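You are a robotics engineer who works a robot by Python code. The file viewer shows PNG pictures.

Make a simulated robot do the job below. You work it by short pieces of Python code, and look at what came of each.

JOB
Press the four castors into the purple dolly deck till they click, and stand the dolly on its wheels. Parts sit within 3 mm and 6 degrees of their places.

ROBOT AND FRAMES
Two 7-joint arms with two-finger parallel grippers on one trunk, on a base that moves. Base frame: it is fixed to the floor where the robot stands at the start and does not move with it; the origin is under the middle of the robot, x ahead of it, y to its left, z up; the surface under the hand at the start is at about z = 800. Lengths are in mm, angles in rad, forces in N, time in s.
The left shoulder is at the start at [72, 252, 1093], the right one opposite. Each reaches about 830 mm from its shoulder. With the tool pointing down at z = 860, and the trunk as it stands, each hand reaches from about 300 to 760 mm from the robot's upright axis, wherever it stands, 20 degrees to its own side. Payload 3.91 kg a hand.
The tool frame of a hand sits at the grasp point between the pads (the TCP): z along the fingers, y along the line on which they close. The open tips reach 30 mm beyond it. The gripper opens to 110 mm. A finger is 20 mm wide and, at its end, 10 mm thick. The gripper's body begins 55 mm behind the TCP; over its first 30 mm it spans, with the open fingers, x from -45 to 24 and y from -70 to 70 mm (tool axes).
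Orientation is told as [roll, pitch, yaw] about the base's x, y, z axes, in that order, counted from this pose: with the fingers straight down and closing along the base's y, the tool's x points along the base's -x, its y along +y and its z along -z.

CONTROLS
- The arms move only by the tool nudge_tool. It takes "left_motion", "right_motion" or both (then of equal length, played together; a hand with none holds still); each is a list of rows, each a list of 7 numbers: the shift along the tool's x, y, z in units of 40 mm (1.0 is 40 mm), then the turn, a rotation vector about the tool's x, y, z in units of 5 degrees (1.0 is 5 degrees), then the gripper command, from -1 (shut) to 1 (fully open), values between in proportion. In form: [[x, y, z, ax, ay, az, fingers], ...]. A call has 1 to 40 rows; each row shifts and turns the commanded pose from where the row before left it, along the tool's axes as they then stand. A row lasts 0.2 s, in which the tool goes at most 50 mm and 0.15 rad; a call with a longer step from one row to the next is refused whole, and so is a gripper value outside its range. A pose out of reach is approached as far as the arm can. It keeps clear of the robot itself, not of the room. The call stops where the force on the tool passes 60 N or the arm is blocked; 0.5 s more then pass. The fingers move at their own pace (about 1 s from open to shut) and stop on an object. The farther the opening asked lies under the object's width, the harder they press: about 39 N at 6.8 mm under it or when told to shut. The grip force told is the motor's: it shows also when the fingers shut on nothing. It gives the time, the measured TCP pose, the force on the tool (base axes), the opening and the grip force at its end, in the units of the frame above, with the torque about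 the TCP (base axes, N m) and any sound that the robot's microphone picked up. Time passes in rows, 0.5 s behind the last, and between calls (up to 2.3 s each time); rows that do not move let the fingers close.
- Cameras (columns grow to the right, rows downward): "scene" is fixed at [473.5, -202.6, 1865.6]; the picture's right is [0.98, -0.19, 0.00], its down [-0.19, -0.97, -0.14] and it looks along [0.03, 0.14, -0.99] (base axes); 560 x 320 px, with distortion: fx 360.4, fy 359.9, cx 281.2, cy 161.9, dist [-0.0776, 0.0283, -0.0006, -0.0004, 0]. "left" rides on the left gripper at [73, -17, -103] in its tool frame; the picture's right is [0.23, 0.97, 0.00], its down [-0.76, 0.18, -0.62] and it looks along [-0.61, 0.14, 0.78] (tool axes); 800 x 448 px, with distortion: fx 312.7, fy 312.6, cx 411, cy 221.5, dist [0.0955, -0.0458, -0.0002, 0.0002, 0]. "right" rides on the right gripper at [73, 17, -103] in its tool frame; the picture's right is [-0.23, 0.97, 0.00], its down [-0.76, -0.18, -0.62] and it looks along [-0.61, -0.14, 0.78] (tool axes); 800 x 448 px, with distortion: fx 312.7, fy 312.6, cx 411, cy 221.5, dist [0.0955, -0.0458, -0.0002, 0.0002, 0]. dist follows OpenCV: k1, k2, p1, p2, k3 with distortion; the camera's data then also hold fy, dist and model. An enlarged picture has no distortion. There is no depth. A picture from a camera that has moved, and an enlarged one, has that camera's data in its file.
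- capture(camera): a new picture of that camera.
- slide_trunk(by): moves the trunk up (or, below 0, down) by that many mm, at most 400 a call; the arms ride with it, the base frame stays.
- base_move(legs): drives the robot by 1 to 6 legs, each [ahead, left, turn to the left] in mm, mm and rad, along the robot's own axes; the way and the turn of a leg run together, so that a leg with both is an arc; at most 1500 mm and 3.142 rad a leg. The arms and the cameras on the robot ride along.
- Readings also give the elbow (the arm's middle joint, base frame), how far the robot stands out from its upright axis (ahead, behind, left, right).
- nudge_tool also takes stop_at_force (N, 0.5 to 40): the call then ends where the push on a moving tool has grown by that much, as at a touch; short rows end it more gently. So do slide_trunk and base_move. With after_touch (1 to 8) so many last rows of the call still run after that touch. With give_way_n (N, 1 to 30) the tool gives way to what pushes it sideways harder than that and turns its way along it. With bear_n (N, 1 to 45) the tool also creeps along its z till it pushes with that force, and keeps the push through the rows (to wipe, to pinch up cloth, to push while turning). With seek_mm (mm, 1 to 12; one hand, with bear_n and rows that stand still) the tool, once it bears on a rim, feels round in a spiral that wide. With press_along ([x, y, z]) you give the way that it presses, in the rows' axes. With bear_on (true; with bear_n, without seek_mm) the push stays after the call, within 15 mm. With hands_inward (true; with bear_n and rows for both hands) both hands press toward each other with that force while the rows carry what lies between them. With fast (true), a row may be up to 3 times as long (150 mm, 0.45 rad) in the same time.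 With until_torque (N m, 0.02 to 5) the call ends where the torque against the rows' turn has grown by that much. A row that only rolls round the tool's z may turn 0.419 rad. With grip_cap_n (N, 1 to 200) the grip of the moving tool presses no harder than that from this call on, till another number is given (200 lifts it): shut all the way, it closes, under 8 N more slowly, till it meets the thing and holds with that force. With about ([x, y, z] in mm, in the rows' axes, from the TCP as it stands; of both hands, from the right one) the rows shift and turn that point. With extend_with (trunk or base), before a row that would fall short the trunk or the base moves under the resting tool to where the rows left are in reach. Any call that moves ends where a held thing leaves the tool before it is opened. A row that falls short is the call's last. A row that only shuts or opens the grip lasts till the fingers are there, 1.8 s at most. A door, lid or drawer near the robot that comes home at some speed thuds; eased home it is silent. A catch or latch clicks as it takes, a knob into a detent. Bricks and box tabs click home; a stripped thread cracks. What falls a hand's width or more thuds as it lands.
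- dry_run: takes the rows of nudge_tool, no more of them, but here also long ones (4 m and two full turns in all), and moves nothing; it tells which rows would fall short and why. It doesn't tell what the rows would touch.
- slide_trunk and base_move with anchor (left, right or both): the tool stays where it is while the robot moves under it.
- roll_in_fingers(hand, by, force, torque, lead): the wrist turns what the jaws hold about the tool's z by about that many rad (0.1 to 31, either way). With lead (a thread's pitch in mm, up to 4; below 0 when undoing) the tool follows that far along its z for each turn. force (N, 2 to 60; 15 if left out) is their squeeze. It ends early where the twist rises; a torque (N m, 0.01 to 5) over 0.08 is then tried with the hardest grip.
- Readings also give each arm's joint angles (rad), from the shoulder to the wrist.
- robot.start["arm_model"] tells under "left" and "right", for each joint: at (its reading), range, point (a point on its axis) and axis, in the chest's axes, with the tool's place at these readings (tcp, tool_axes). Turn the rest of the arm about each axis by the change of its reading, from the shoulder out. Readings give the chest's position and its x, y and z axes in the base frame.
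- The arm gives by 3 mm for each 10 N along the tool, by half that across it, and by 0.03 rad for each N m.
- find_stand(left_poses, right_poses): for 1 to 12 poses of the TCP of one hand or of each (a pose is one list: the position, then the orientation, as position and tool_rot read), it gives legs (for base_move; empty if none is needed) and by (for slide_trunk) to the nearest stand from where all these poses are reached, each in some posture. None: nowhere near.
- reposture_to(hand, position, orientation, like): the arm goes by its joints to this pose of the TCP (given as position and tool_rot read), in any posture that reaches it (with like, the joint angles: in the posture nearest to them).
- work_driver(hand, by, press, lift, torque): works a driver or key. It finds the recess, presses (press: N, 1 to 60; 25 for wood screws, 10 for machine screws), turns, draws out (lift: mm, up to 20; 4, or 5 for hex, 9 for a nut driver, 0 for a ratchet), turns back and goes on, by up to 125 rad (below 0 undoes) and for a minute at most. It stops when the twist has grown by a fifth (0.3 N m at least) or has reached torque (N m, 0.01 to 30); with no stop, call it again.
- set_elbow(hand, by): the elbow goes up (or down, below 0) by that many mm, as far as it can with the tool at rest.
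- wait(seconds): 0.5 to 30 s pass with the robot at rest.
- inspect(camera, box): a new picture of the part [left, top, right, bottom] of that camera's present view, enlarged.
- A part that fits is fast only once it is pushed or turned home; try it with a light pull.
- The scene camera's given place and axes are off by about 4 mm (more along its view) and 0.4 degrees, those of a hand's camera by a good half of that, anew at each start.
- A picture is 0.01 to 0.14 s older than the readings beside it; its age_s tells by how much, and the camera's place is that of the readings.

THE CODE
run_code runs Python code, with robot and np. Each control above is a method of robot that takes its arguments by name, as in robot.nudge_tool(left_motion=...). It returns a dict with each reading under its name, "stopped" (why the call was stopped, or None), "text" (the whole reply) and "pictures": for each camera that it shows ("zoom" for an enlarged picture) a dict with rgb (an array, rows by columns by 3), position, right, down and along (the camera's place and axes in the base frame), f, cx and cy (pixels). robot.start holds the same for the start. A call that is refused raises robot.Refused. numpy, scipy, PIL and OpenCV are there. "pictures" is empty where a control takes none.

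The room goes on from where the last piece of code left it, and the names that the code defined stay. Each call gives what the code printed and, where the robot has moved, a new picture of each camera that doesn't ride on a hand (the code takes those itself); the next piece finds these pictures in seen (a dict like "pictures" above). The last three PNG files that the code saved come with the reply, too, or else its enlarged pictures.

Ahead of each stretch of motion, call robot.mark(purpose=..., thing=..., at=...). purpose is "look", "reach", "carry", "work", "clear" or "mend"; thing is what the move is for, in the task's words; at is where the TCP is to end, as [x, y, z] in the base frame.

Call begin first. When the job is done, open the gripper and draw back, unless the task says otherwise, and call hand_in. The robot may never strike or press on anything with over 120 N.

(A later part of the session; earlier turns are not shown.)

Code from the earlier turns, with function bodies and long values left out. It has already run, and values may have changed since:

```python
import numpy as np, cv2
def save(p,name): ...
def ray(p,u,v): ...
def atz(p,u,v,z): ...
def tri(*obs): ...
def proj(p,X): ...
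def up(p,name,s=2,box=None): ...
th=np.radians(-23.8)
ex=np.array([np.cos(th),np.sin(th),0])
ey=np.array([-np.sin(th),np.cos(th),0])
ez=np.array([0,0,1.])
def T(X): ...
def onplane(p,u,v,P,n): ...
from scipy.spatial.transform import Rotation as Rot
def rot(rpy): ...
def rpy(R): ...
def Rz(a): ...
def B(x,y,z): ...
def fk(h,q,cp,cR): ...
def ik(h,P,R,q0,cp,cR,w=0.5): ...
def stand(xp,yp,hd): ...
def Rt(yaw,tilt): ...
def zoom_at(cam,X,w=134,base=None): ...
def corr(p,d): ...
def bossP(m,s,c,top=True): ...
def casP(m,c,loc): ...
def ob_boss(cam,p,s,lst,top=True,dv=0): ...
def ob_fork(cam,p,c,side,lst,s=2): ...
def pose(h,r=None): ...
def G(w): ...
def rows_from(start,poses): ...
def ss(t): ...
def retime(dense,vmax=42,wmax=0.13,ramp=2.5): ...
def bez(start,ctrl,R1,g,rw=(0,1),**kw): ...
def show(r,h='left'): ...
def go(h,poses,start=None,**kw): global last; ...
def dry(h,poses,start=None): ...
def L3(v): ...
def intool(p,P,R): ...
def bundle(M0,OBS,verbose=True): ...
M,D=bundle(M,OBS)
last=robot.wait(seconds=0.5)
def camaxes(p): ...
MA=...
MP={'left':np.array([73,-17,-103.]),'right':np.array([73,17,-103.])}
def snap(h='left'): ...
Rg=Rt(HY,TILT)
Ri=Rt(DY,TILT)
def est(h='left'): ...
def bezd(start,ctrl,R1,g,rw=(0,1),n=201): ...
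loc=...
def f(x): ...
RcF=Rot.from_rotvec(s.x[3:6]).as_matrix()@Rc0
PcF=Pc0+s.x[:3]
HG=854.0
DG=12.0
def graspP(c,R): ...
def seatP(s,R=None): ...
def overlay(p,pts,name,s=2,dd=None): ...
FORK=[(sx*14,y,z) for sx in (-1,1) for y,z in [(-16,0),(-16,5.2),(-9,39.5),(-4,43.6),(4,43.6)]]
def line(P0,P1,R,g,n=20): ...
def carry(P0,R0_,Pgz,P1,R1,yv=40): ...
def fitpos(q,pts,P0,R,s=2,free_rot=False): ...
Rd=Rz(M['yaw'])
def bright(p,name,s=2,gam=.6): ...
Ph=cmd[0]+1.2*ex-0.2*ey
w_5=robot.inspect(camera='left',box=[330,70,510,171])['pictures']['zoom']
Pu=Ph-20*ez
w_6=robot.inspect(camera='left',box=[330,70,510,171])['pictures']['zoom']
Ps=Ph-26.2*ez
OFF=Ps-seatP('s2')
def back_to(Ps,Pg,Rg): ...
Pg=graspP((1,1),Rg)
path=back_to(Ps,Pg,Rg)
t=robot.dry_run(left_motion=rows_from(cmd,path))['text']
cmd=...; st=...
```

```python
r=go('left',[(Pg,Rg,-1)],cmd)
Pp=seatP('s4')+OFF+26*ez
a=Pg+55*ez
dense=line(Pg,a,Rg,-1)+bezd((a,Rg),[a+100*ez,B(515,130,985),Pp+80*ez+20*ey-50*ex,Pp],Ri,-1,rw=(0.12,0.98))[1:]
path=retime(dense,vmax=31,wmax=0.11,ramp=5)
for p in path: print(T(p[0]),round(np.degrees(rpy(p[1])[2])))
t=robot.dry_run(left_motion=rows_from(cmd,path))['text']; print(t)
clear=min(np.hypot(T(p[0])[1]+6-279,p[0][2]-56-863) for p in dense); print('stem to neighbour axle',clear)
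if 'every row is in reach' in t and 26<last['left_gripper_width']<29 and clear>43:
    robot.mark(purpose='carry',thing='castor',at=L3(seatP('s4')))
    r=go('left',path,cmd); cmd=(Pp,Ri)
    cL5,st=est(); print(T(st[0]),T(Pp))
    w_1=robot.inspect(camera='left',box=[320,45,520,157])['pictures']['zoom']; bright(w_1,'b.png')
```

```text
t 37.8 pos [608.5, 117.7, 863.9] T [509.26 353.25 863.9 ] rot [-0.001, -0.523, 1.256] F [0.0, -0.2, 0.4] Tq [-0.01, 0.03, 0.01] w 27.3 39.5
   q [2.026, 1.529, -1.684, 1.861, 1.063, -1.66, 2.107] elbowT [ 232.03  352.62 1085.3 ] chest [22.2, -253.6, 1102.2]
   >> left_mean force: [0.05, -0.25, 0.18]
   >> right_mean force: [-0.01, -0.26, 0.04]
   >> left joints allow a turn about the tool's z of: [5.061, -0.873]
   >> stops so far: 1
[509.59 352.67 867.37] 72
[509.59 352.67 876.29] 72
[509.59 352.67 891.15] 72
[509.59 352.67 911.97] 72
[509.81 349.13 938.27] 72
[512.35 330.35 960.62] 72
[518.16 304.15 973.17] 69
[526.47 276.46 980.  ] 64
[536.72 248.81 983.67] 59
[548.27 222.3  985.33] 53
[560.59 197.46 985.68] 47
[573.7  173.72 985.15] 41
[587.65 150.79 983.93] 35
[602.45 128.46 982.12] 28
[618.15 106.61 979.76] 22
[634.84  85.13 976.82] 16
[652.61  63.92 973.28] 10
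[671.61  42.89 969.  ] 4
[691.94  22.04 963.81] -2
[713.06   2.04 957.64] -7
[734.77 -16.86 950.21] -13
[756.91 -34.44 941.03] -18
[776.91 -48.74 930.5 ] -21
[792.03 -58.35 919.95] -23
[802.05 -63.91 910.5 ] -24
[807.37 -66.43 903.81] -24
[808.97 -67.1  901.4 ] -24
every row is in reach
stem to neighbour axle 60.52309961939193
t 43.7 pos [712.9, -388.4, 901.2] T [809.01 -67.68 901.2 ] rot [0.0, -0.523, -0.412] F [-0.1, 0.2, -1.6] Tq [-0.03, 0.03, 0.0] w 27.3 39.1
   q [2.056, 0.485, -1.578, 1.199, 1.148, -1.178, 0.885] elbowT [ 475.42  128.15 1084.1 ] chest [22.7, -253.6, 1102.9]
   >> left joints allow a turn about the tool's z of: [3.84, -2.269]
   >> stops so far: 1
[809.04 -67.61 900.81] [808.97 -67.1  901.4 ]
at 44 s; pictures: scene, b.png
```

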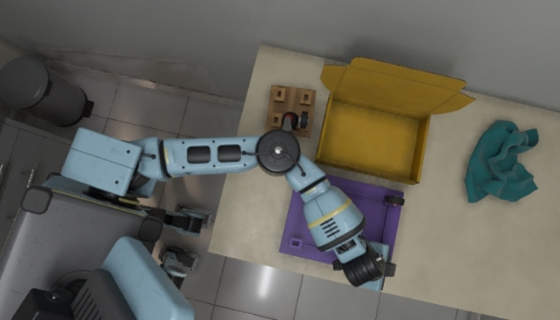

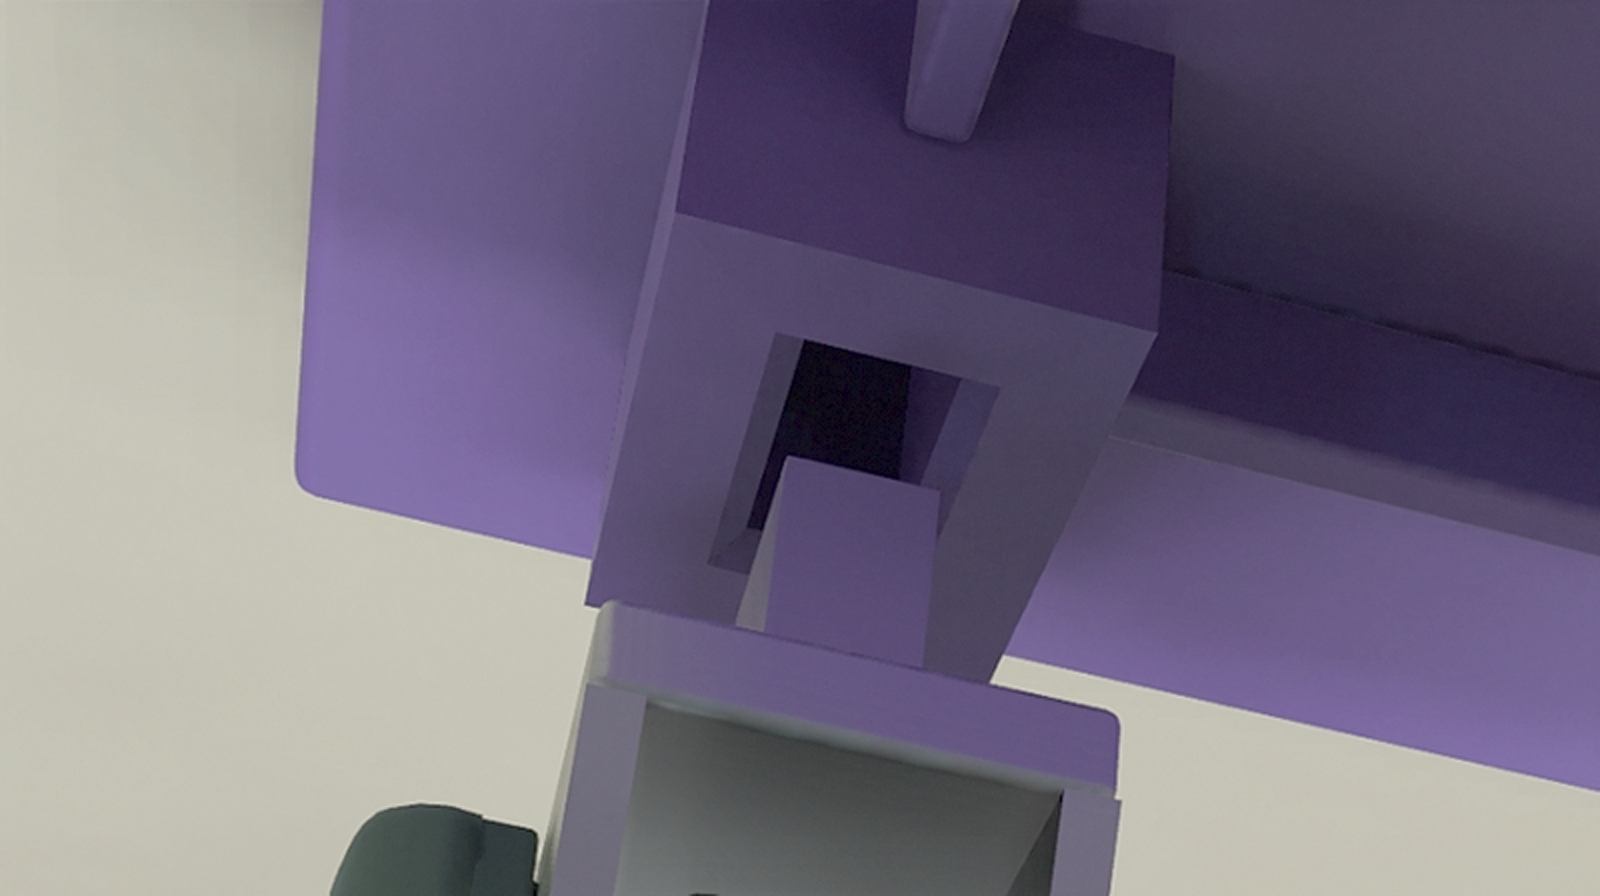

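```python
BP=[(-17,-14,0),(-17,14,0),(17,-14,0),(-17,14,-21.6),(-10.3,-6.7,0),(-10.3,6.7,0),(10.3,-6.7,0)]
CP=[(-16,-14,5),(-16,14,5),(-16,-11,5),(-16,11,5),(-8,-4.55,-19.3),(-8,4.55,-19.3)]
def rel(w,s,bu,cu):
    q=corr(w,D['left'])
    a=fitpos(q,[(x,u) for x,u in zip(BP,bu) if u],bossP(M,s,(0,0)),Rd); b=fitpos(q,[(x,u) for x,u in zip(CP,cu) if u],bossP(M,s,(0,0))+27*ez,Rd)
    print(T(a[0]),round(a[2],1),T(b[0]),round(b[2],1),'rel',T(b[0]-a[0])); return b[0]-a[0]
d=rel(w_1,'s4',[(676,212),(1157,333),(584,604),(1175,56),(776,332),(1001,388),(708,563)],[(588,682),(1121,801),(648,696),(1063,790),(787,455),(940,491)])
```

```text
[815.12 -66.3  839.62] 1.0 [813.3  -66.89 867.39] 1.6 rel [-1.82 -0.59 27.77]
at 44 s; pictures: none, as the robot has not moved
```

```python
def press(d,R=None):
    global cmd
    R=Ri if R is None else R
    t=T(d); Ph=cmd[0]-(t[0]+0.4)*ex-t[1]*ey; h=t[2]-0.8; Ps=Ph-h*ez
    robot.mark(purpose='work',thing='castor',at=L3(Ps))
    ds=[x for x in (3,8,13,18,23) if x<h-2]
    path=[(Ph-ez*x,R,-1) for x in ds]+[(Ps-ez*x+ex*x*.08,R,-1) for x in (0,4,8,11,13)]
    r=go('left',path,cmd,stop_at_force=30)
    if r['stopped']: cmd=est()[1]; return None
    cmd=path[-1][:2]
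    w1=robot.inspect(camera='left',box=[330,70,510,171])['pictures']['zoom']
    if 'heard' not in r['text']: bright(w1,'a.png'); return None
    Pu=Ps+5*ez
    go('left',[(Ps-4*ez,R,-1),(Ps+3*ez,R,-1),(Pu,R,-1)],cmd); cmd=(Pu,R)
    w2=robot.inspect(camera='left',box=[330,70,510,171])['pictures']['zoom']
    bright({'rgb':np.vstack([w1['rgb'],w2['rgb']])},'a.png',1)
    return Ps
Ps=press(d)
```

```text
t 45.9 pos [714.3, -388.8, 875.0] T [810.45 -67.48 875.  ] rot [-0.001, -0.528, -0.41] F [-0.4, 2.2, 19.7] Tq [0.21, 0.21, 0.0] w 27.3 39.5
   q [2.021, 0.475, -1.604, 1.171, 1.129, -1.122, 0.895] elbowT [ 478.59  126.16 1070.6 ] chest [20.9, -253.2, 1103.5]
   >> left joints allow a turn about the tool's z of: [3.84, -2.269]
   >> heard: snap
   >> stops so far: 1
t 46.9 pos [713.7, -387.1, 876.6] T [809.22 -66.17 876.6 ] rot [-0.01, -0.527, -0.408] F [-0.5, -0.5, -6.5] Tq [-0.27, -0.01, -0.02] w 27.3 39.2
   q [2.023, 0.487, -1.595, 1.194, 1.129, -1.129, 0.901] elbowT [ 475.99  130.81 1068.7 ] chest [22.6, -253.9, 1101.7]
   >> left joints allow a turn about the tool's z of: [3.84, -2.269]
   >> stops so far: 1
at 47 s; pictures: scene, a.png
```

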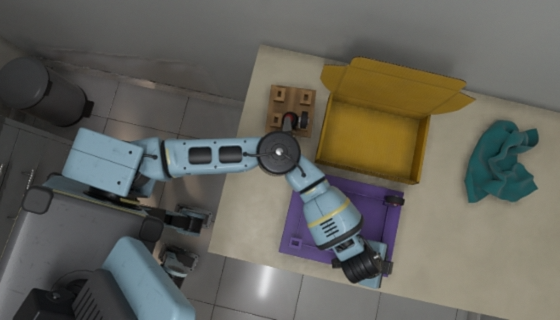

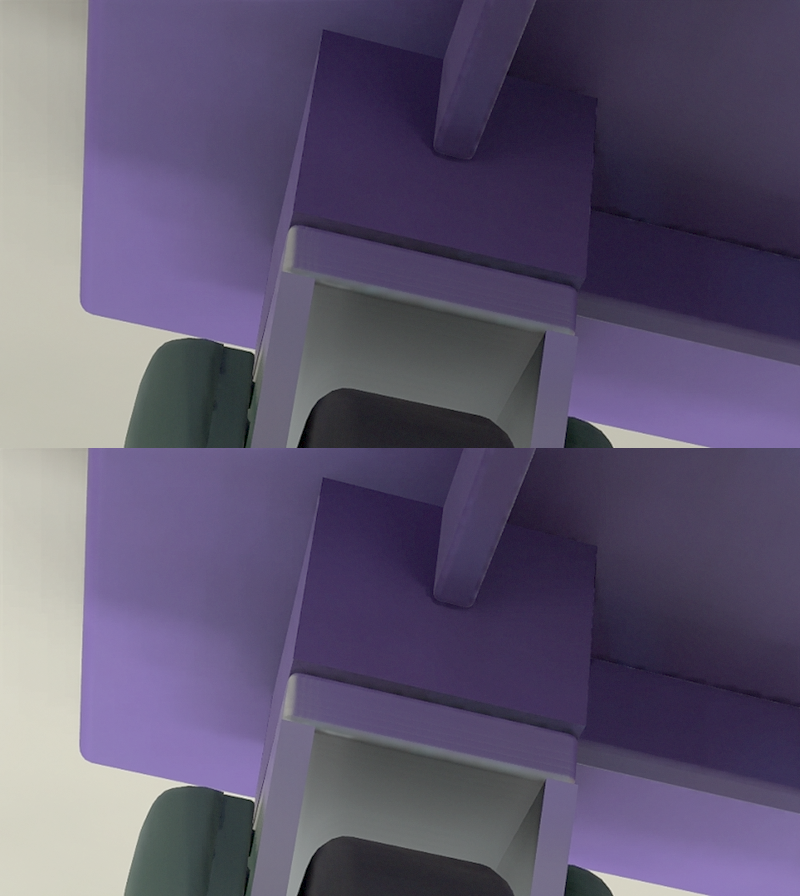

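```python
def chest(): return np.array(last['chest position']),np.array(last['chest axes']).T
def iksweep(h,path,q=None,every=2,quiet=False):
    cp,cR=chest(); q=np.array(last[h+'_joint angles']) if q is None else q
    for i,(P,R,g) in enumerate(path):
        q,e,pts=ik(h,P,R,q,cp,cR)
        if not quiet and (i%every==0 or i==len(path)-1): print(i,T(P).round(0),q,round(e,1),'el',T(pts[3]).round(0),'wr',T(pts[5]).round(0))
    return q
v_4=robot.inspect(camera='scene',box=[258,102,328,142])['pictures']['zoom']
overlay(v_4,[PcF+RcF@np.array(v) for v in loc.values()],'a.png',2,D['scene'])
xc,yc,zc_=RcF.T
def frame(x,z): x=np.array(x,float); z=np.array(z,float); z/=np.linalg.norm(z); x=x-z*(x@z); x/=np.linalg.norm(x); return np.array([x,np.cross(z,x),z]).T
PS=PcF+RcF@np.array([22.5,0,-13.5])
for nm,sgn in (('A',-1),('B',1)):
    RS=frame(sgn*zc_,-xc); print(nm,np.degrees(rpy(RS)))
    a=Ps-45*Ri[:,2]
    p1=retime(line(Ps,a,Ri,0)+bezd((a,Ri),[a-110*Ri[:,2],PS-140*RS[:,2]+30*ez,PS-50*RS[:,2]],RS,0,rw=(.03,.95))[1:])
    q=iksweep('left',p1,every=4)
    for az in (90,125):
        xh=np.cos(np.radians(az))*ex+np.sin(np.radians(az))*ey
        RH=frame(sgn*ez,-xh); PH=B(500,-100,930)+22.5*xh-13.5*ez
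        p2=bez((PS,RS),[PS+120*ez,PH+60*xh,PH],RH,-1,rw=(.1,1)); print(az); iksweep('left',p2,q,every=4)
```

```text
A [-35.72  -1.98  76.03]
0 [806. -67. 881.] [ 2.01  0.49 -1.56  1.21  1.11 -1.17  0.9 ] 0.0 el [ 476.  133. 1065.] wr [ 711.  -67. 1046.]
4 [709. -27. 963.] [ 2.13  0.8  -1.51  1.76  1.13 -1.38  1.3 ] 0.0 el [ 432.  222. 1100.] wr [ 611.  -28. 1125.]
8 [608.  48. 976.] [ 2.16  1.16 -1.49  2.2   1.12 -1.44  1.86] 0.0 el [ 345.  305. 1103.] wr [ 502.   42. 1134.]
12 [518. 124. 967.] [ 2.03  1.55 -1.38  2.49  1.1  -1.4   2.27] 0.0 el [ 224.  355. 1095.] wr [ 409.  109. 1122.]
16 [441. 210. 916.] [ 0.93  2.22 -0.87  2.51  0.89 -0.57  2.89] 15.7 el [ 131.  310. 1267.] wr [ 346.  202. 1074.]
18 [445. 221. 888.] [ 1.39  2.02 -1.27  2.51  0.82 -0.81  2.75] 4.5 el [ 102.  345. 1176.] wr [ 341.  202. 1042.]
90
0 [474. 227. 855.] [ 1.74  1.88 -1.61  2.42  0.74 -0.91  2.69] 0.0 el [ 120.  357. 1116.] wr [ 366.  203. 1010.]
4 [480. 173. 915.] [ 1.11  2.   -1.04  2.51  0.44 -0.59  2.91] 21.0 el [ 136.  343. 1197.] wr [ 351.  189. 1039.]
8 [484. 126. 925.] [ 2.13  1.98 -2.05  2.51  0.02 -0.37  2.54] 24.1 el [  78.  350. 1074.] wr [328. 190. 987.]
12 [488.  82. 927.] [ 2.58  2.08 -2.51  2.5  -0.27 -0.13  2.28] 0.0 el [  65.  334. 1002.] wr [324. 174. 954.]
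16 [493.  37. 926.] [ 1.7   1.67 -1.87  2.33  1.1   0.54  0.64] 0.0 el [ 179.  360. 1086.] wr [367. 179. 921.]
20 [496. -11. 922.] [ 1.46  1.49 -1.55  2.15  0.51  0.65  0.89] 0.0 el [ 234.  351. 1057.] wr [432. 167. 908.]
24 [500. -70. 917.] [ 1.52  1.27 -1.47  2.02  0.02  0.74  1.08] 0.0 el [ 294.  326. 1024.] wr [498. 121. 916.]
25 [500. -77. 916.] [ 1.51  1.25 -1.45  2.02 -0.    0.73  1.1 ] 0.0 el [ 299.  322. 1020.] wr [500. 113. 917.]
125
0 [474. 227. 856.] [ 1.74  1.88 -1.61  2.42  0.74 -0.91  2.69] 0.0 el [ 120.  357. 1116.] wr [ 365.  203. 1010.]
4 [470. 163. 917.] [ 0.84  2.06 -0.81  2.51  0.41 -0.6   3.  ] 38.8 el [ 163.  331. 1230.] wr [ 359.  181. 1045.]
8 [468. 104. 926.] [ 2.39  2.01 -2.33  2.51 -0.05 -0.44  2.35] 60.4 el [  77.  345. 1037.] wr [326. 178. 968.]
12 [468.  48. 927.] [ 0.95  1.68 -1.31  2.51 -1.19 -0.84  3.  ] 41.0 el [ 192.  359. 1101.] wr [313. 140. 920.]
16 [470.  -9. 923.] [-0.14  0.95  0.11  2.51 -0.34 -0.09  1.47] 11.6 el [ 87. 306. 924.] wr [327. 111. 916.]
20 [483. -74. 917.] [ 0.32  1.11 -0.33  2.43 -0.21 -0.02  1.08] 0.0 el [179. 320. 933.] wr [373.  80. 917.]
21 [487. -82. 916.] [ 0.39  1.11 -0.4   2.42 -0.21 -0.03  1.08] 0.0 el [190. 318. 931.] wr [378.  74. 917.]
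B [  35.72    1.98 -103.97]
0 [806. -67. 881.] [ 2.01  0.49 -1.56  1.21  1.11 -1.17  0.9 ] 0.0 el [ 476.  133. 1065.] wr [ 711.  -67. 1046.]
4 [705. -24. 964.] [ 2.16  0.79 -1.55  1.76  1.16 -1.39  0.88] 0.0 el [ 431.  222. 1108.] wr [ 610.  -29. 1128.]
8 [586.  65. 975.] [ 2.23  1.21 -1.56  2.25  1.17 -1.49  0.45] 0.0 el [ 330.  314. 1111.] wr [ 488.   50. 1138.]
12 [483. 158. 955.] [ 1.36  1.77 -0.79  2.51  1.16 -1.24 -0.19] 9.0 el [ 169.  358. 1136.] wr [ 388.  141. 1116.]
16 [445. 221. 888.] [ 0.62  2.28 -0.82  2.51  0.35 -0.51  0.32] 4.5 el [ 185.  292. 1293.] wr [ 341.  202. 1042.]
90
0 [474. 227. 855.] [ 0.56  2.1  -0.75  2.42  0.41 -0.61  0.2 ] 0.0 el [ 201.  322. 1242.] wr [ 366.  203. 1009.]
4 [480. 173. 915.] [ 0.68  2.17 -0.78  2.51  0.05 -0.52  0.29] 21.0 el [ 179.  313. 1263.] wr [ 351.  189. 1039.]
8 [484. 126. 925.] [ 1.88  1.94 -1.87  2.51 -0.23 -0.38 -0.31] 24.1 el [  93.  354. 1103.] wr [328. 190. 987.]
12 [488.  82. 927.] [ 2.07  1.88 -2.16  2.5  -1.16 -0.35  0.11] 0.0 el [ 108.  356. 1077.] wr [324. 174. 954.]
16 [493.  37. 926.] [ 1.41  1.67 -1.61  2.33 -2.01 -0.57  0.61] 0.0 el [ 185.  360. 1093.] wr [367. 179. 921.]
20 [496. -11. 922.] [ 1.55  1.49 -1.64  2.16 -2.62 -0.66  0.88] 0.0 el [ 236.  351. 1059.] wr [432. 167. 908.]
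24 [500. -70. 917.] [ 2.19  1.2  -2.26  2.02 -2.74 -0.79  0.74] 0.0 el [ 328.  316. 1084.] wr [498. 121. 916.]
25 [500. -77. 916.] [ 2.19  1.17 -2.27  2.02 -2.72 -0.78  0.72] 0.0 el [ 336.  311. 1086.] wr [500. 113. 917.]
125
0 [474. 227. 856.] [ 0.57  2.1  -0.75  2.42  0.41 -0.61  0.19] 0.0 el [ 201.  322. 1243.] wr [ 365.  203. 1010.]
4 [470. 163. 917.] [ 0.56  2.24 -0.67  2.51  0.09 -0.54  0.3 ] 38.9 el [ 201.  297. 1283.] wr [ 359.  181. 1045.]
8 [468. 104. 926.] [ 0.83  1.9  -1.09  2.51 -0.78 -0.7   0.2 ] 60.3 el [ 176.  350. 1175.] wr [326. 178. 968.]
12 [468.  48. 927.] [-0.11  1.9  -0.39  2.51 -1.2  -1.13 -0.  ] 40.9 el [ 267.  337. 1153.] wr [313. 140. 920.]
16 [470.  -9. 923.] [-0.5   1.66  0.16  2.51 -1.36 -0.78 -0.44] 11.6 el [ 233.  353. 1084.] wr [327. 111. 916.]
20 [483. -74. 917.] [-0.62  2.08  0.28  2.43 -1.41 -0.92 -0.58] 0.0 el [ 350.  298. 1134.] wr [373.  80. 917.]
21 [487. -82. 916.] [-0.65  2.11  0.31  2.42 -1.39 -0.92 -0.59] 0.0 el [ 358.  293. 1134.] wr [378.  74. 917.]
at 47 s; pictures: a.png
```

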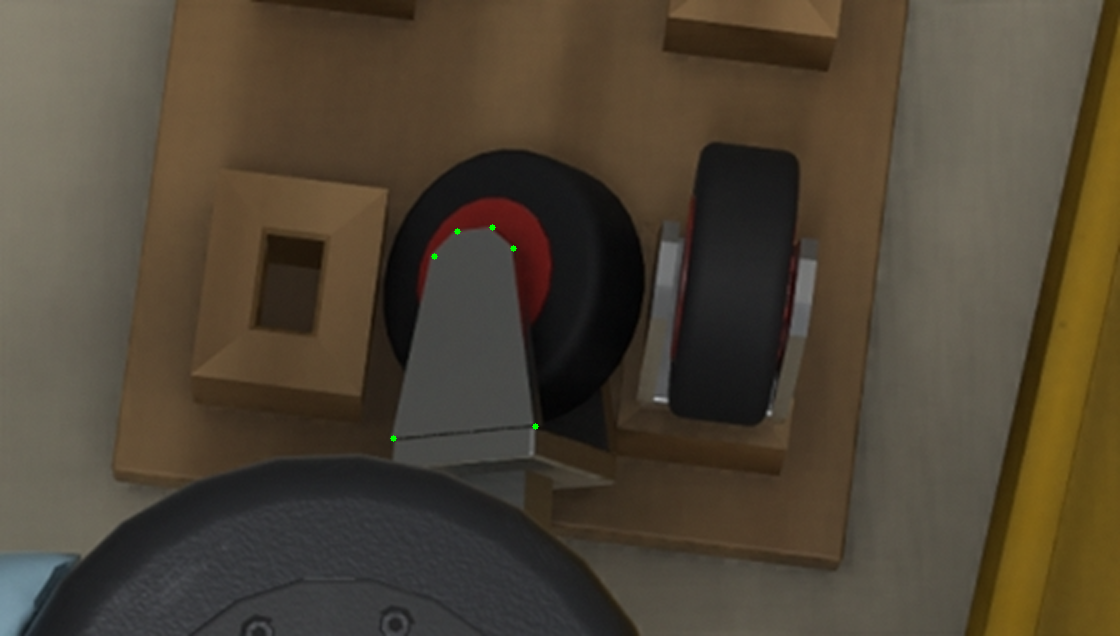

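```python
def bzp(pts,t):
    q=np.array(pts,float)
    while len(q)>1: q=q[:-1]*(1-t)+q[1:]*t
    return q[0]
def minrot(a,b):
    c=np.cross(a,b); s=np.linalg.norm(c); return np.eye(3) if s<1e-12 else Rot.from_rotvec(c/s*np.arctan2(s,a@b)).as_matrix()
def swing(start,ctrl,zctrl,R1,g,turns=0,rollfn=lambda t:t,n=201):
    ts=np.linspace(0,1,n); Rs=[start[1]]
    for t in ts[1:]:
        z=bzp([start[1][:,2]]+list(zctrl)+[R1[:,2]],t); z/=np.linalg.norm(z); Rs.append(minrot(Rs[-1][:,2],z)@Rs[-1])
    a=Rot.from_matrix(Rs[-1].T@R1).as_rotvec()[2]+2*np.pi*turns
    return [(bzp([start[0]]+list(ctrl),t),R@Rz(a*rollfn(t)),g) for t,R in zip(ts,Rs)],a
ph=np.radians(6)
TS_R=frame([-np.sin(ph),0,np.cos(ph)],[-np.cos(ph),0,-np.sin(ph)])   # tool in castor frame
TS_P=np.array([-7.,0,-15.2])-30*TS_R[:,2]
RS=RcF@TS_R; PS=PcF+RcF@TS_P
Ppre=PS-27*RS[:,2]
a=Ps-45*Ri[:,2]
d2,ang=swing((a,Ri),[a-90*Ri[:,2]+40*ey,B(540,215,985),Ppre+35*ez-8*ex,Ppre],[Ri[:,2],B(.25,0,-1),B(.3,0,-1)],RS,G(29),rollfn=lambda t:min(1,t/.9))
d2=[(p,R,G(56) if i<25 else g) for i,(p,R,g) in enumerate(d2)]
p1=retime(line(Ps,a,Ri,G(56))+d2[1:],vmax=38,ramp=3.5); print(ang)
q=iksweep('left',p1+[(PS,RS,0)],every=2)
pre=[(Ps+2*ez,Ri,-1),(Ps+.5*ez,Ri,-1),(Ps+.5*ez,Ri,G(56))]
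dry('left',pre+p1+[(PS,RS,G(29))],cmd)
# hand-over pose
RcH=np.array([B(0,.707,.707),np.cross(B(0,-.707,.707),B(0,.707,.707)),B(0,-.707,.707)]).T; RcH=frame(RcH[:,0],RcH[:,2]); PcH=B(530,-60,925)
RH=RcH@TS_R; PH=PcH+RcH@TS_P
lift=PS+30*ez-3*ex
for turns in (0,):
    d3,ang=swing((lift,RS),[lift+70*ez,B(540,150,960),PH+60*ey+20*ez,PH],[B(.4,0,-1),B(.1,0,-1),B(0,-.4,-1)],RH,-1,turns,rollfn=lambda t:np.clip((t-.12)/.88,0,1)); print(ang)
p2=retime(line(PS,lift,RS,-1)+d3[1:],vmax=28,wmax=.135,ramp=4); print(len(p2)); iksweep('left',p2,q,every=3)
# right hand: standard grasp expressed in castor frame (x=+y', z=up)
RcU=frame(ey,ez); Rstd=Rt(np.degrees(th),30)
TG_R=RcU.T@Rstd; TG_P=np.array([0,0,HG-829.4])-DG*TG_R[:,2]
RR=RcH@TG_R; PR=PcH+RcH@TG_P
p3=bez(pose('right'),[PR-170*RR[:,2],PR-70*RR[:,2]],RR,G(56)); print(len(p3)); q3=iksweep('right',p3+[(PR,RR,0)],every=3)
iksweep('right',bez((PR,RR),[seatP('s3')],Ri,0)+bez((seatP('s3'),Ri),[seatP('s3')+B(-95,-130,0)],Ri,0),q3,every=3)
```

```text
1.4501930440885644
0 [808. -67. 879.] [ 2.01  0.49 -1.56  1.2   1.1  -1.16  0.89] 0.0 el [ 477.  131. 1063.] wr [ 713.  -67. 1043.]
2 [787. -66. 914.] [ 2.04  0.55 -1.51  1.34  1.1  -1.26  0.93] 0.0 el [ 471.  149. 1075.] wr [ 692.  -66. 1079.]
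4 [745. -23. 948.] [ 2.11  0.72 -1.51  1.56  1.18 -1.34  0.72] 0.0 el [ 445.  202. 1096.] wr [ 655.  -23. 1115.]
6 [696.  28. 961.] [ 2.16  0.92 -1.52  1.76  1.26 -1.38  0.53] 0.0 el [ 405.  254. 1105.] wr [ 613.   28. 1132.]
8 [645.  79. 964.] [ 2.17  1.12 -1.52  1.93  1.32 -1.42  0.32] 0.0 el [ 355.  298. 1105.] wr [ 570.   79. 1138.]
10 [593. 128. 958.] [ 2.15  1.33 -1.48  2.07  1.37 -1.43  0.08] 0.0 el [ 295.  332. 1099.] wr [ 524.  128. 1135.]
12 [539. 174. 943.] [ 2.06  1.55 -1.43  2.19  1.39 -1.39 -0.21] 0.0 el [ 224.  355. 1094.] wr [ 473.  174. 1121.]
14 [489. 211. 917.] [ 1.93  1.78 -1.42  2.31  1.35 -1.22 -0.53] 0.0 el [ 148.  360. 1103.] wr [ 417.  209. 1092.]
16 [462. 226. 890.] [ 1.81  1.93 -1.48  2.39  1.2  -0.98 -0.74] 0.0 el [ 101.  354. 1119.] wr [ 374.  223. 1058.]
18 [457. 229. 871.] [ 1.74  1.99 -1.57  2.43  0.94 -0.78 -0.64] 0.0 el [  86.  350. 1129.] wr [ 349.  224. 1027.]
20 [473. 229. 848.] [ 1.67  1.91 -1.58  2.37  0.81 -0.72 -0.53] 0.0 el [ 112.  355. 1126.] wr [ 362.  225. 1002.]
24 every row is in reach
-3.084662906142843
31
0 [473. 229. 851.] [ 1.63  1.92 -1.55  2.38  0.82 -0.72 -0.52] 0.0 el [ 112.  355. 1130.] wr [ 362.  225. 1005.]
3 [474. 225. 901.] [ 1.61  1.94 -1.3   2.38  1.19 -0.89 -0.73] 0.0 el [ 109.  353. 1143.] wr [ 377.  222. 1065.]
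6 [485. 208. 924.] [ 1.63  1.83 -1.15  2.33  1.38 -1.13 -0.43] 0.0 el [ 141.  358. 1129.] wr [ 409.  209. 1098.]
9 [497. 184. 937.] [ 1.61  1.7  -1.03  2.27  1.49 -1.31 -0.04] 0.0 el [ 180.  360. 1113.] wr [ 439.  192. 1118.]
12 [509. 153. 945.] [ 1.62  1.56 -0.96  2.21  1.56 -1.45  0.38] 0.0 el [ 222.  355. 1093.] wr [ 467.  171. 1130.]
15 [519. 118. 949.] [ 1.77  1.44 -1.07  2.16  1.64 -1.51  0.8 ] 0.0 el [ 258.  346. 1082.] wr [ 491.  150. 1134.]
18 [525.  79. 950.] [ 1.92  1.35 -1.24  2.12  1.73 -1.47  1.21] 0.0 el [ 285.  337. 1084.] wr [ 509.  130. 1132.]
21 [529.  41. 947.] [ 1.98  1.29 -1.33  2.1   1.81 -1.37  1.6 ] 0.0 el [ 305.  328. 1084.] wr [ 521.  112. 1123.]
24 [530.   5. 942.] [ 1.95  1.25 -1.34  2.09  1.88 -1.26  1.97] 0.0 el [ 318.  321. 1078.] wr [ 528.   97. 1108.]
27 [530. -25. 936.] [ 1.91  1.22 -1.36  2.09  1.92 -1.13  2.3 ] 0.0 el [ 325.  317. 1071.] wr [ 530.   87. 1089.]
30 [530. -35. 933.] [ 1.94  1.22 -1.41  2.09  1.96 -1.06  2.41] 0.0 el [ 326.  316. 1073.] wr [ 530.   84. 1080.]
12
0 [ 427. -452. 1086.] [ 2.52  0.88 -1.43  2.15 -1.08  1.79 -1.79] 0.0 el [ 313. -729. 1192.] wr [ 425. -454. 1276.]
3 [ 434. -352. 1071.] [ 2.47  0.67 -1.4   2.19 -1.2   1.55 -1.55] 0.0 el [ 362. -681. 1198.] wr [ 412. -382. 1257.]
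6 [ 449. -238. 1046.] [ 2.33  0.43 -1.37  2.19 -1.56  1.36 -1.26] 0.0 el [ 415. -611. 1170.] wr [ 397. -306. 1215.]
9 [ 479. -143. 1005.] [ 2.16  0.25 -1.48  2.16 -2.15  1.17 -0.97] 0.0 el [ 444. -554. 1115.] wr [ 392. -251. 1135.]
12 [524. -85. 950.] [ 2.07  0.11 -1.62  1.93 -2.41  1.   -0.92] 0.0 el [ 452. -509. 1079.] wr [ 429. -201. 1066.]
0 [525. -84. 947.] [ 2.09  0.1  -1.64  1.92 -2.39  1.   -0.92] 0.0 el [ 453. -505. 1086.] wr [ 430. -198. 1066.]
3 [542. -77. 917.] [ 2.16 -0.05 -1.7   1.72 -2.17  1.13 -1.14] 0.0 el [ 453. -455. 1107.] wr [ 447. -149. 1065.]
6 [562. -70. 883.] [ 2.1  -0.25 -1.7   1.42 -2.09  1.39 -1.44] 0.0 el [ 443. -391. 1086.] wr [ 467.  -85. 1047.]
9 [563. -73. 874.] [ 2.06 -0.29 -1.7   1.37 -2.11  1.47 -1.51] 0.0 el [ 439. -378. 1076.] wr [ 468.  -73. 1038.]
12 [ 509. -147.  874.] [ 2.18 -0.09 -1.79  1.8  -2.06  1.47 -1.26] 0.0 el [ 452. -444. 1111.] wr [ 414. -147. 1038.]
15 [ 472. -197.  874.] [ 2.26  0.02 -1.86  2.06 -2.05  1.46 -1.11] 0.0 el [ 451. -481. 1136.] wr [ 377. -198. 1038.]
at 47 s; pictures: scene
```

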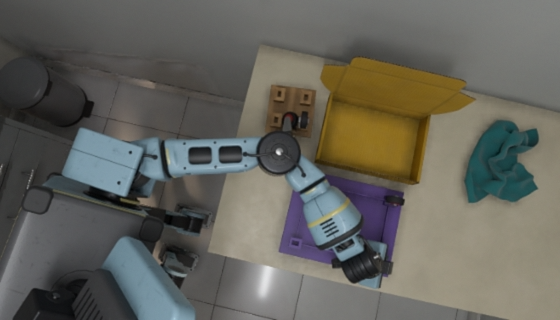

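```python
robot.mark(purpose='clear',thing='castor',at=L3(Ps-45*Ri[:,2]))
r=go('left',pre,cmd); cmd=pre[-1][:2]
robot.mark(purpose='mend',thing='fallen castor',at=L3(PS))
r=go('left',p1,cmd); cmd=p1[-1][:2]
cL7,st=est(); print(T(st[0]),T(cmd[0]),np.degrees(Rot.from_matrix(st[1]@RS.T).as_rotvec())); save(cL7,'a.png')
u_1=robot.inspect(camera='left',box=[300,20,540,154])['pictures']['zoom']
STEM=[(4.5,8,-19.3),(4.5,-8,-19.3)]
u_1=zoom_at('left',PcF+RcF@np.array([10,0,8]),300,cL7)
overlay(u_1,[PcF+RcF@np.array(v) for v in list(loc.values())+STEM],'b.png',2,D['left'])
```

```text
t 47.9 pos [714.4, -389.3, 874.4] T [810.75 -67.9  874.4 ] rot [0.001, -0.526, -0.415] F [-0.5, 0.3, -1.0] Tq [0.0, -0.03, 0.01] w 56.3 0.1
   q [2.023, 0.478, -1.599, 1.187, 1.122, -1.134, 0.902] elbowT [ 475.33  127.35 1069.3 ] chest [22.1, -254.0, 1101.8]
   >> left joints allow a turn about the tool's z of: [3.84, -2.269]
   >> stops so far: 1
t 52.3 pos [511.6, 25.4, 870.9] T [457.84 229.69 870.9 ] rot [0.625, -0.05, -1.878] F [-0.2, 0.2, 0.8] Tq [0.02, 0.03, 0.02] w 29.6 0.2
   q [2.154, 2.019, -1.88, 2.433, 0.955, -0.909, -0.766] elbowT [  68.72  347.48 1078.  ] chest [22.2, -252.8, 1102.7]
   >> left joints allow a turn about the tool's z of: [4.538, -4.014]
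   >> stops so far: 1
[457.75 229.6  870.62] [457.67 228.53 869.43] [ 0.05 -0.08 -0.12]
at 52 s; pictures: scene, a.png, b.png
```

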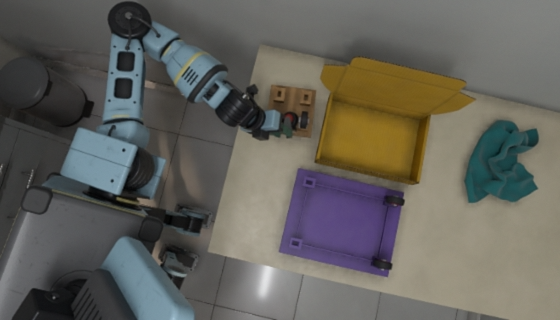

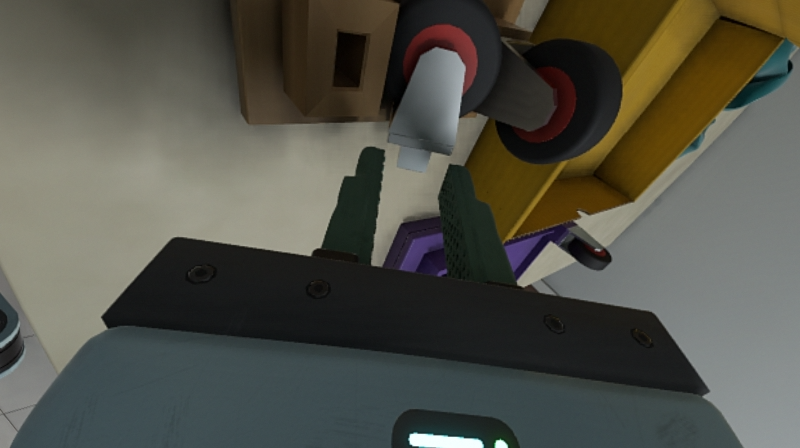

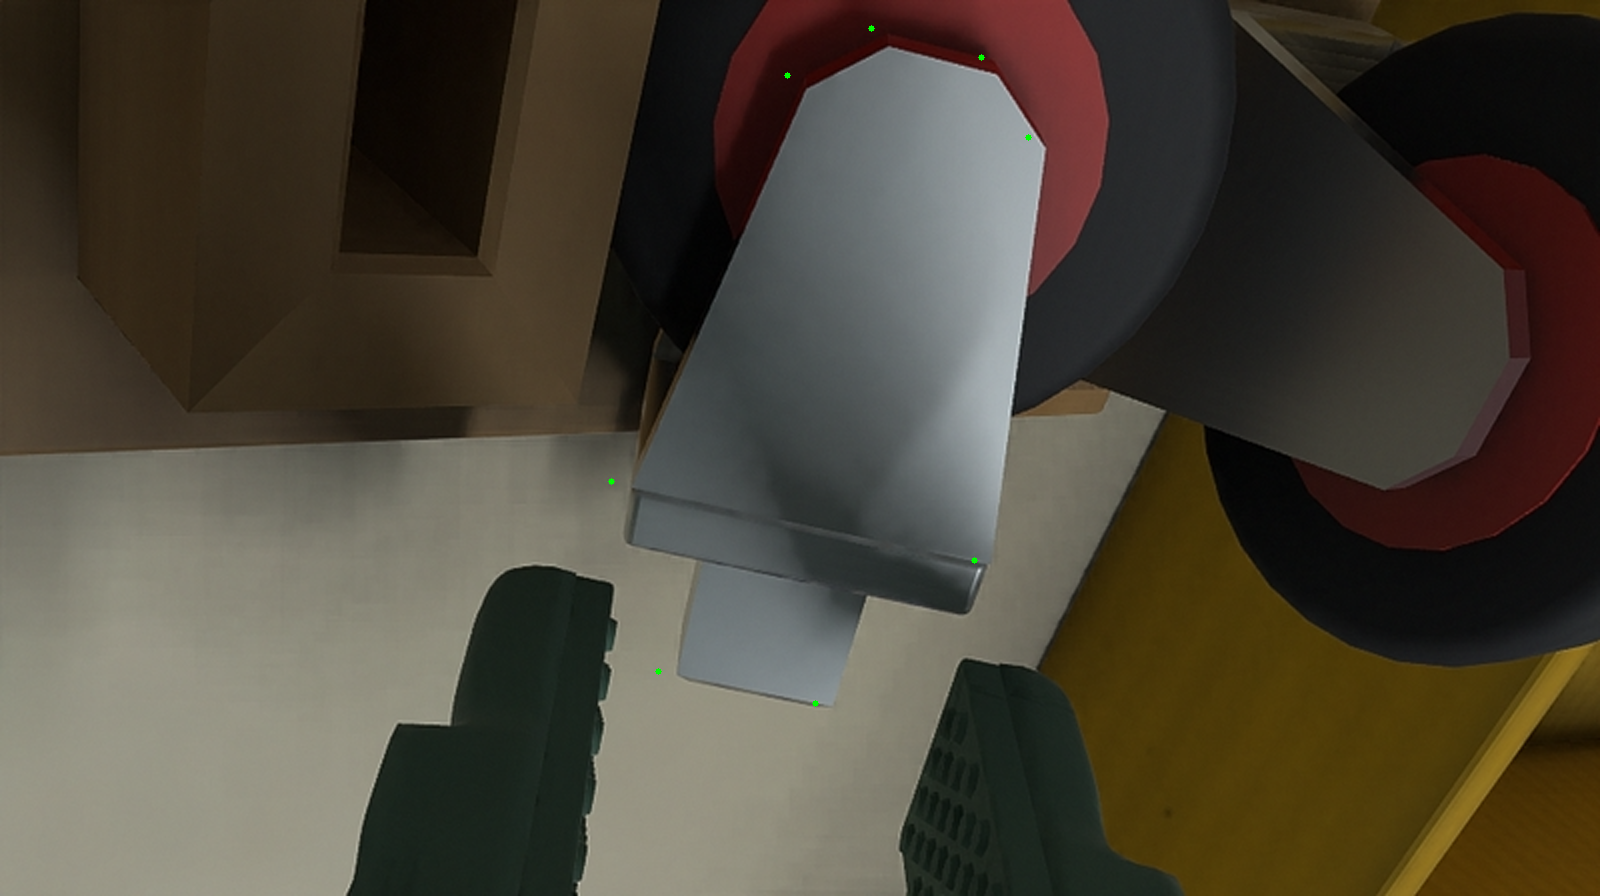

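```python
def toolcam(p,h):
    q=dict(p); q['position']=MP[h].copy(); q['right'],q['down'],q['along']=MA[h].T
    q=corr(q,D[h]); q['position']=q['position']+TC[h]; return q
TC={'left':np.array([-.5,-.4,0]),'right':np.zeros(3)}
qt=toolcam(u_1,'left')
pts=[((14,16,5),(989,566)),((14,-16,5),(632,487)),((14,9,39),(1045,148)),((14,4,43.3),(997,74)),((14,-4,43.3),(888,46)),((14,-9,39),(806,89)),(STEM[0],(833,706)),(STEM[1],(678,676))]
Rct=TS_R.T; Pct=-TS_R.T@TS_P+np.array([0,0,27])
for fr in (True,False):
    b=fitpos(qt,pts,Pct,Rct,free_rot=fr); print(b[0]-Pct,b[1:])
```

```text
[-2.45  0.97  2.6 ] (array([-0.64, -0.11, -0.36]), np.float64(1.1616738727013285))
[-2.39  0.66  2.55] (array([], dtype=float64), np.float64(2.032556645240959))
at 52 s; pictures: none, as the robot has not moved
```

```python
PS2=cmd[0]+RS@np.array([-1.3,0.7,27.5])
path=[(PS2-RS[:,2]*d,RS,G(29)) for d in (22,14,6,0)]
r=go('left',path,cmd,stop_at_force=6)
if not r['stopped']:
    cmd=(PS2,RS)
    r=go('left',[(PS2,RS,-1)],cmd)
u_2=robot.inspect(camera='left',box=[270,60,570,228])['pictures']['zoom']; bright(u_2,'a.png',2,.8)
```

```text
t 53.8 pos [527.2, 16.7, 847.5] T [475.63 228.03 847.5 ] rot [0.623, -0.05, -1.878] F [-0.2, -0.1, -0.3] Tq [-0.01, 0.01, 0.01] w 29.6 0.1
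   q [2.142, 1.937, -1.948, 2.37, 0.873, -0.857, -0.693] elbowT [  94.55  353.85 1078.1 ] chest [22.4, -252.8, 1102.7]
   >> left joints allow a turn about the tool's z of: [4.538, -4.014]
   >> stops so far: 1
t 54.4 pos [527.0, 16.8, 847.6] T [475.4  228.04 847.6 ] rot [0.623, -0.05, -1.878] F [0.5, 0.6, 0.6] Tq [-0.02, -0.01, -0.02] w 15.2 39.6
   q [2.142, 1.937, -1.948, 2.37, 0.873, -0.857, -0.693] elbowT [  94.55  353.85 1078.1 ] chest [22.3, -252.8, 1102.7]
   >> left_mean force: [-0.1, 0.02, 0.08]
   >> right_mean force: [0.15, 0.26, 0.07]
   >> left joints allow a turn about the tool's z of: [4.538, -4.014]
   >> stops so far: 1
at 54 s; pictures: scene, a.png
```

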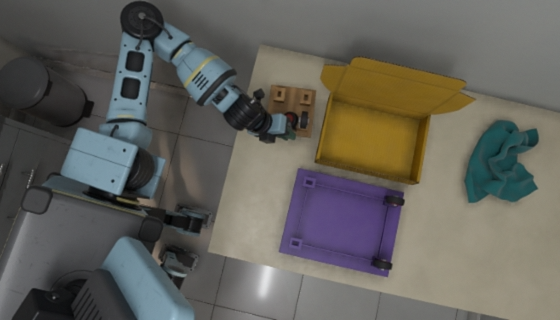

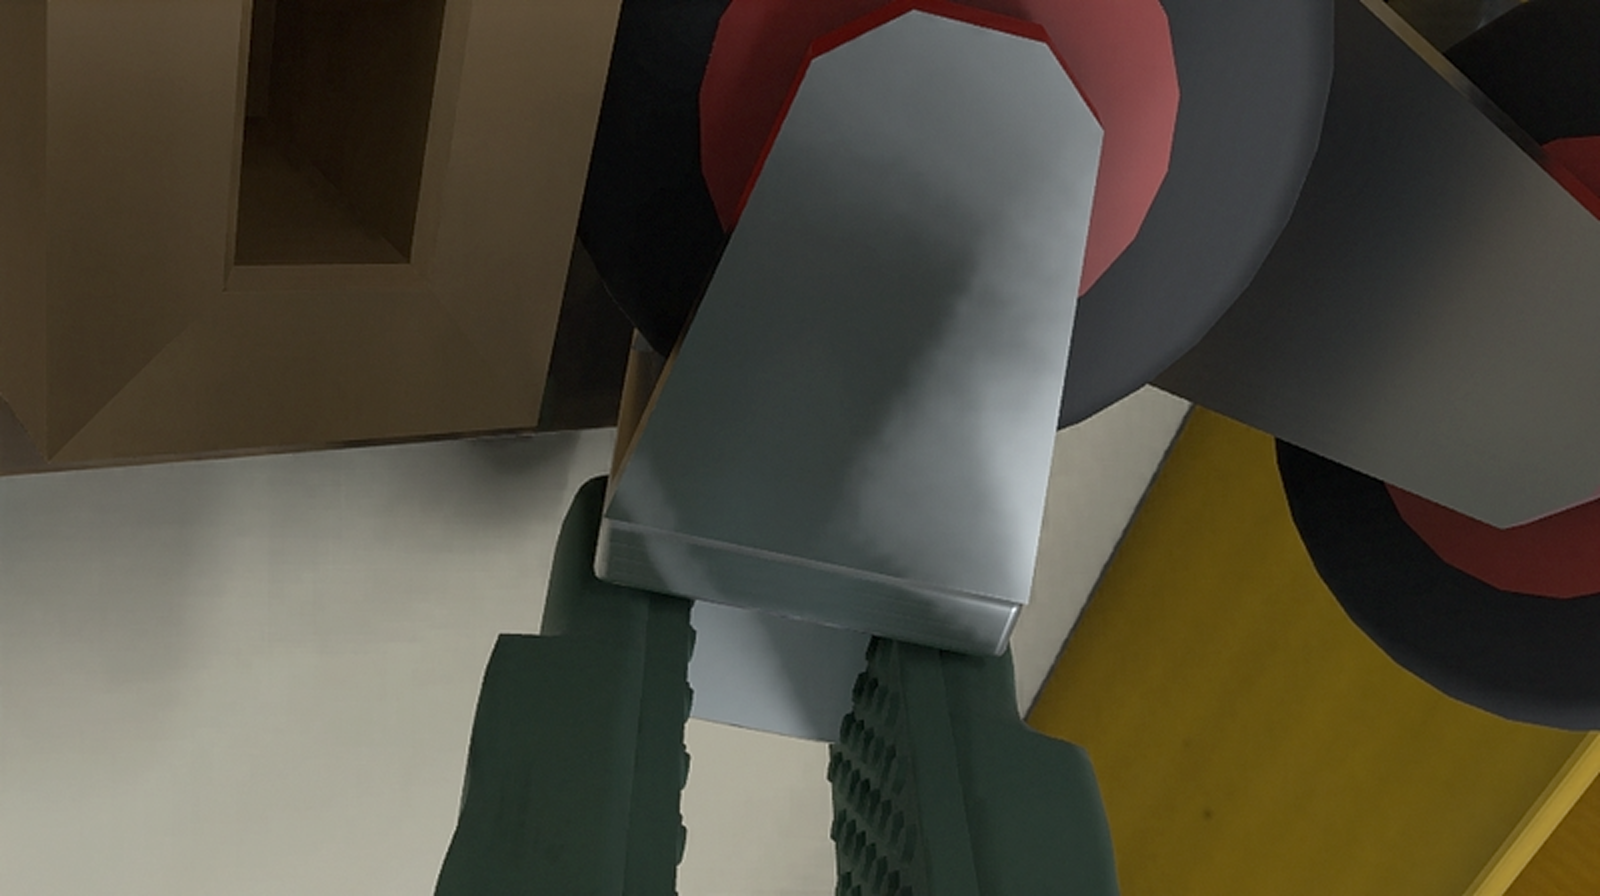

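```python
robot.mark(purpose='mend',thing='fallen castor',at=L3(PH))
path=[(PS2+ez*d-ex*e,RS,-1) for d,e in ((3,0),(8,0.3),(14,1.5),(20,3))]
r=go('left',path,cmd,stop_at_force=8)
cmd=path[-1][:2] if not r['stopped'] else est()[1]
u_3=robot.inspect(camera='left',box=[270,60,570,228])['pictures']['zoom']; bright(u_3,'a.png',2,.8)
```

```text
t 55.8 pos [524.5, 19.0, 868.4] T [472.23 229.04 868.4 ] rot [0.623, -0.05, -1.876] F [0.4, 0.2, -0.3] Tq [-0.01, 0.05, 0.03] w 15.1 38.5
   q [2.169, 1.97, -1.892, 2.402, 0.951, -0.916, -0.745] elbowT [  85.31  351.74 1078.6 ] chest [22.3, -252.7, 1102.2]
   >> left joints allow a turn about the tool's z of: [2.443, -4.014]
   >> stops so far: 1
at 56 s; pictures: scene, a.png
```

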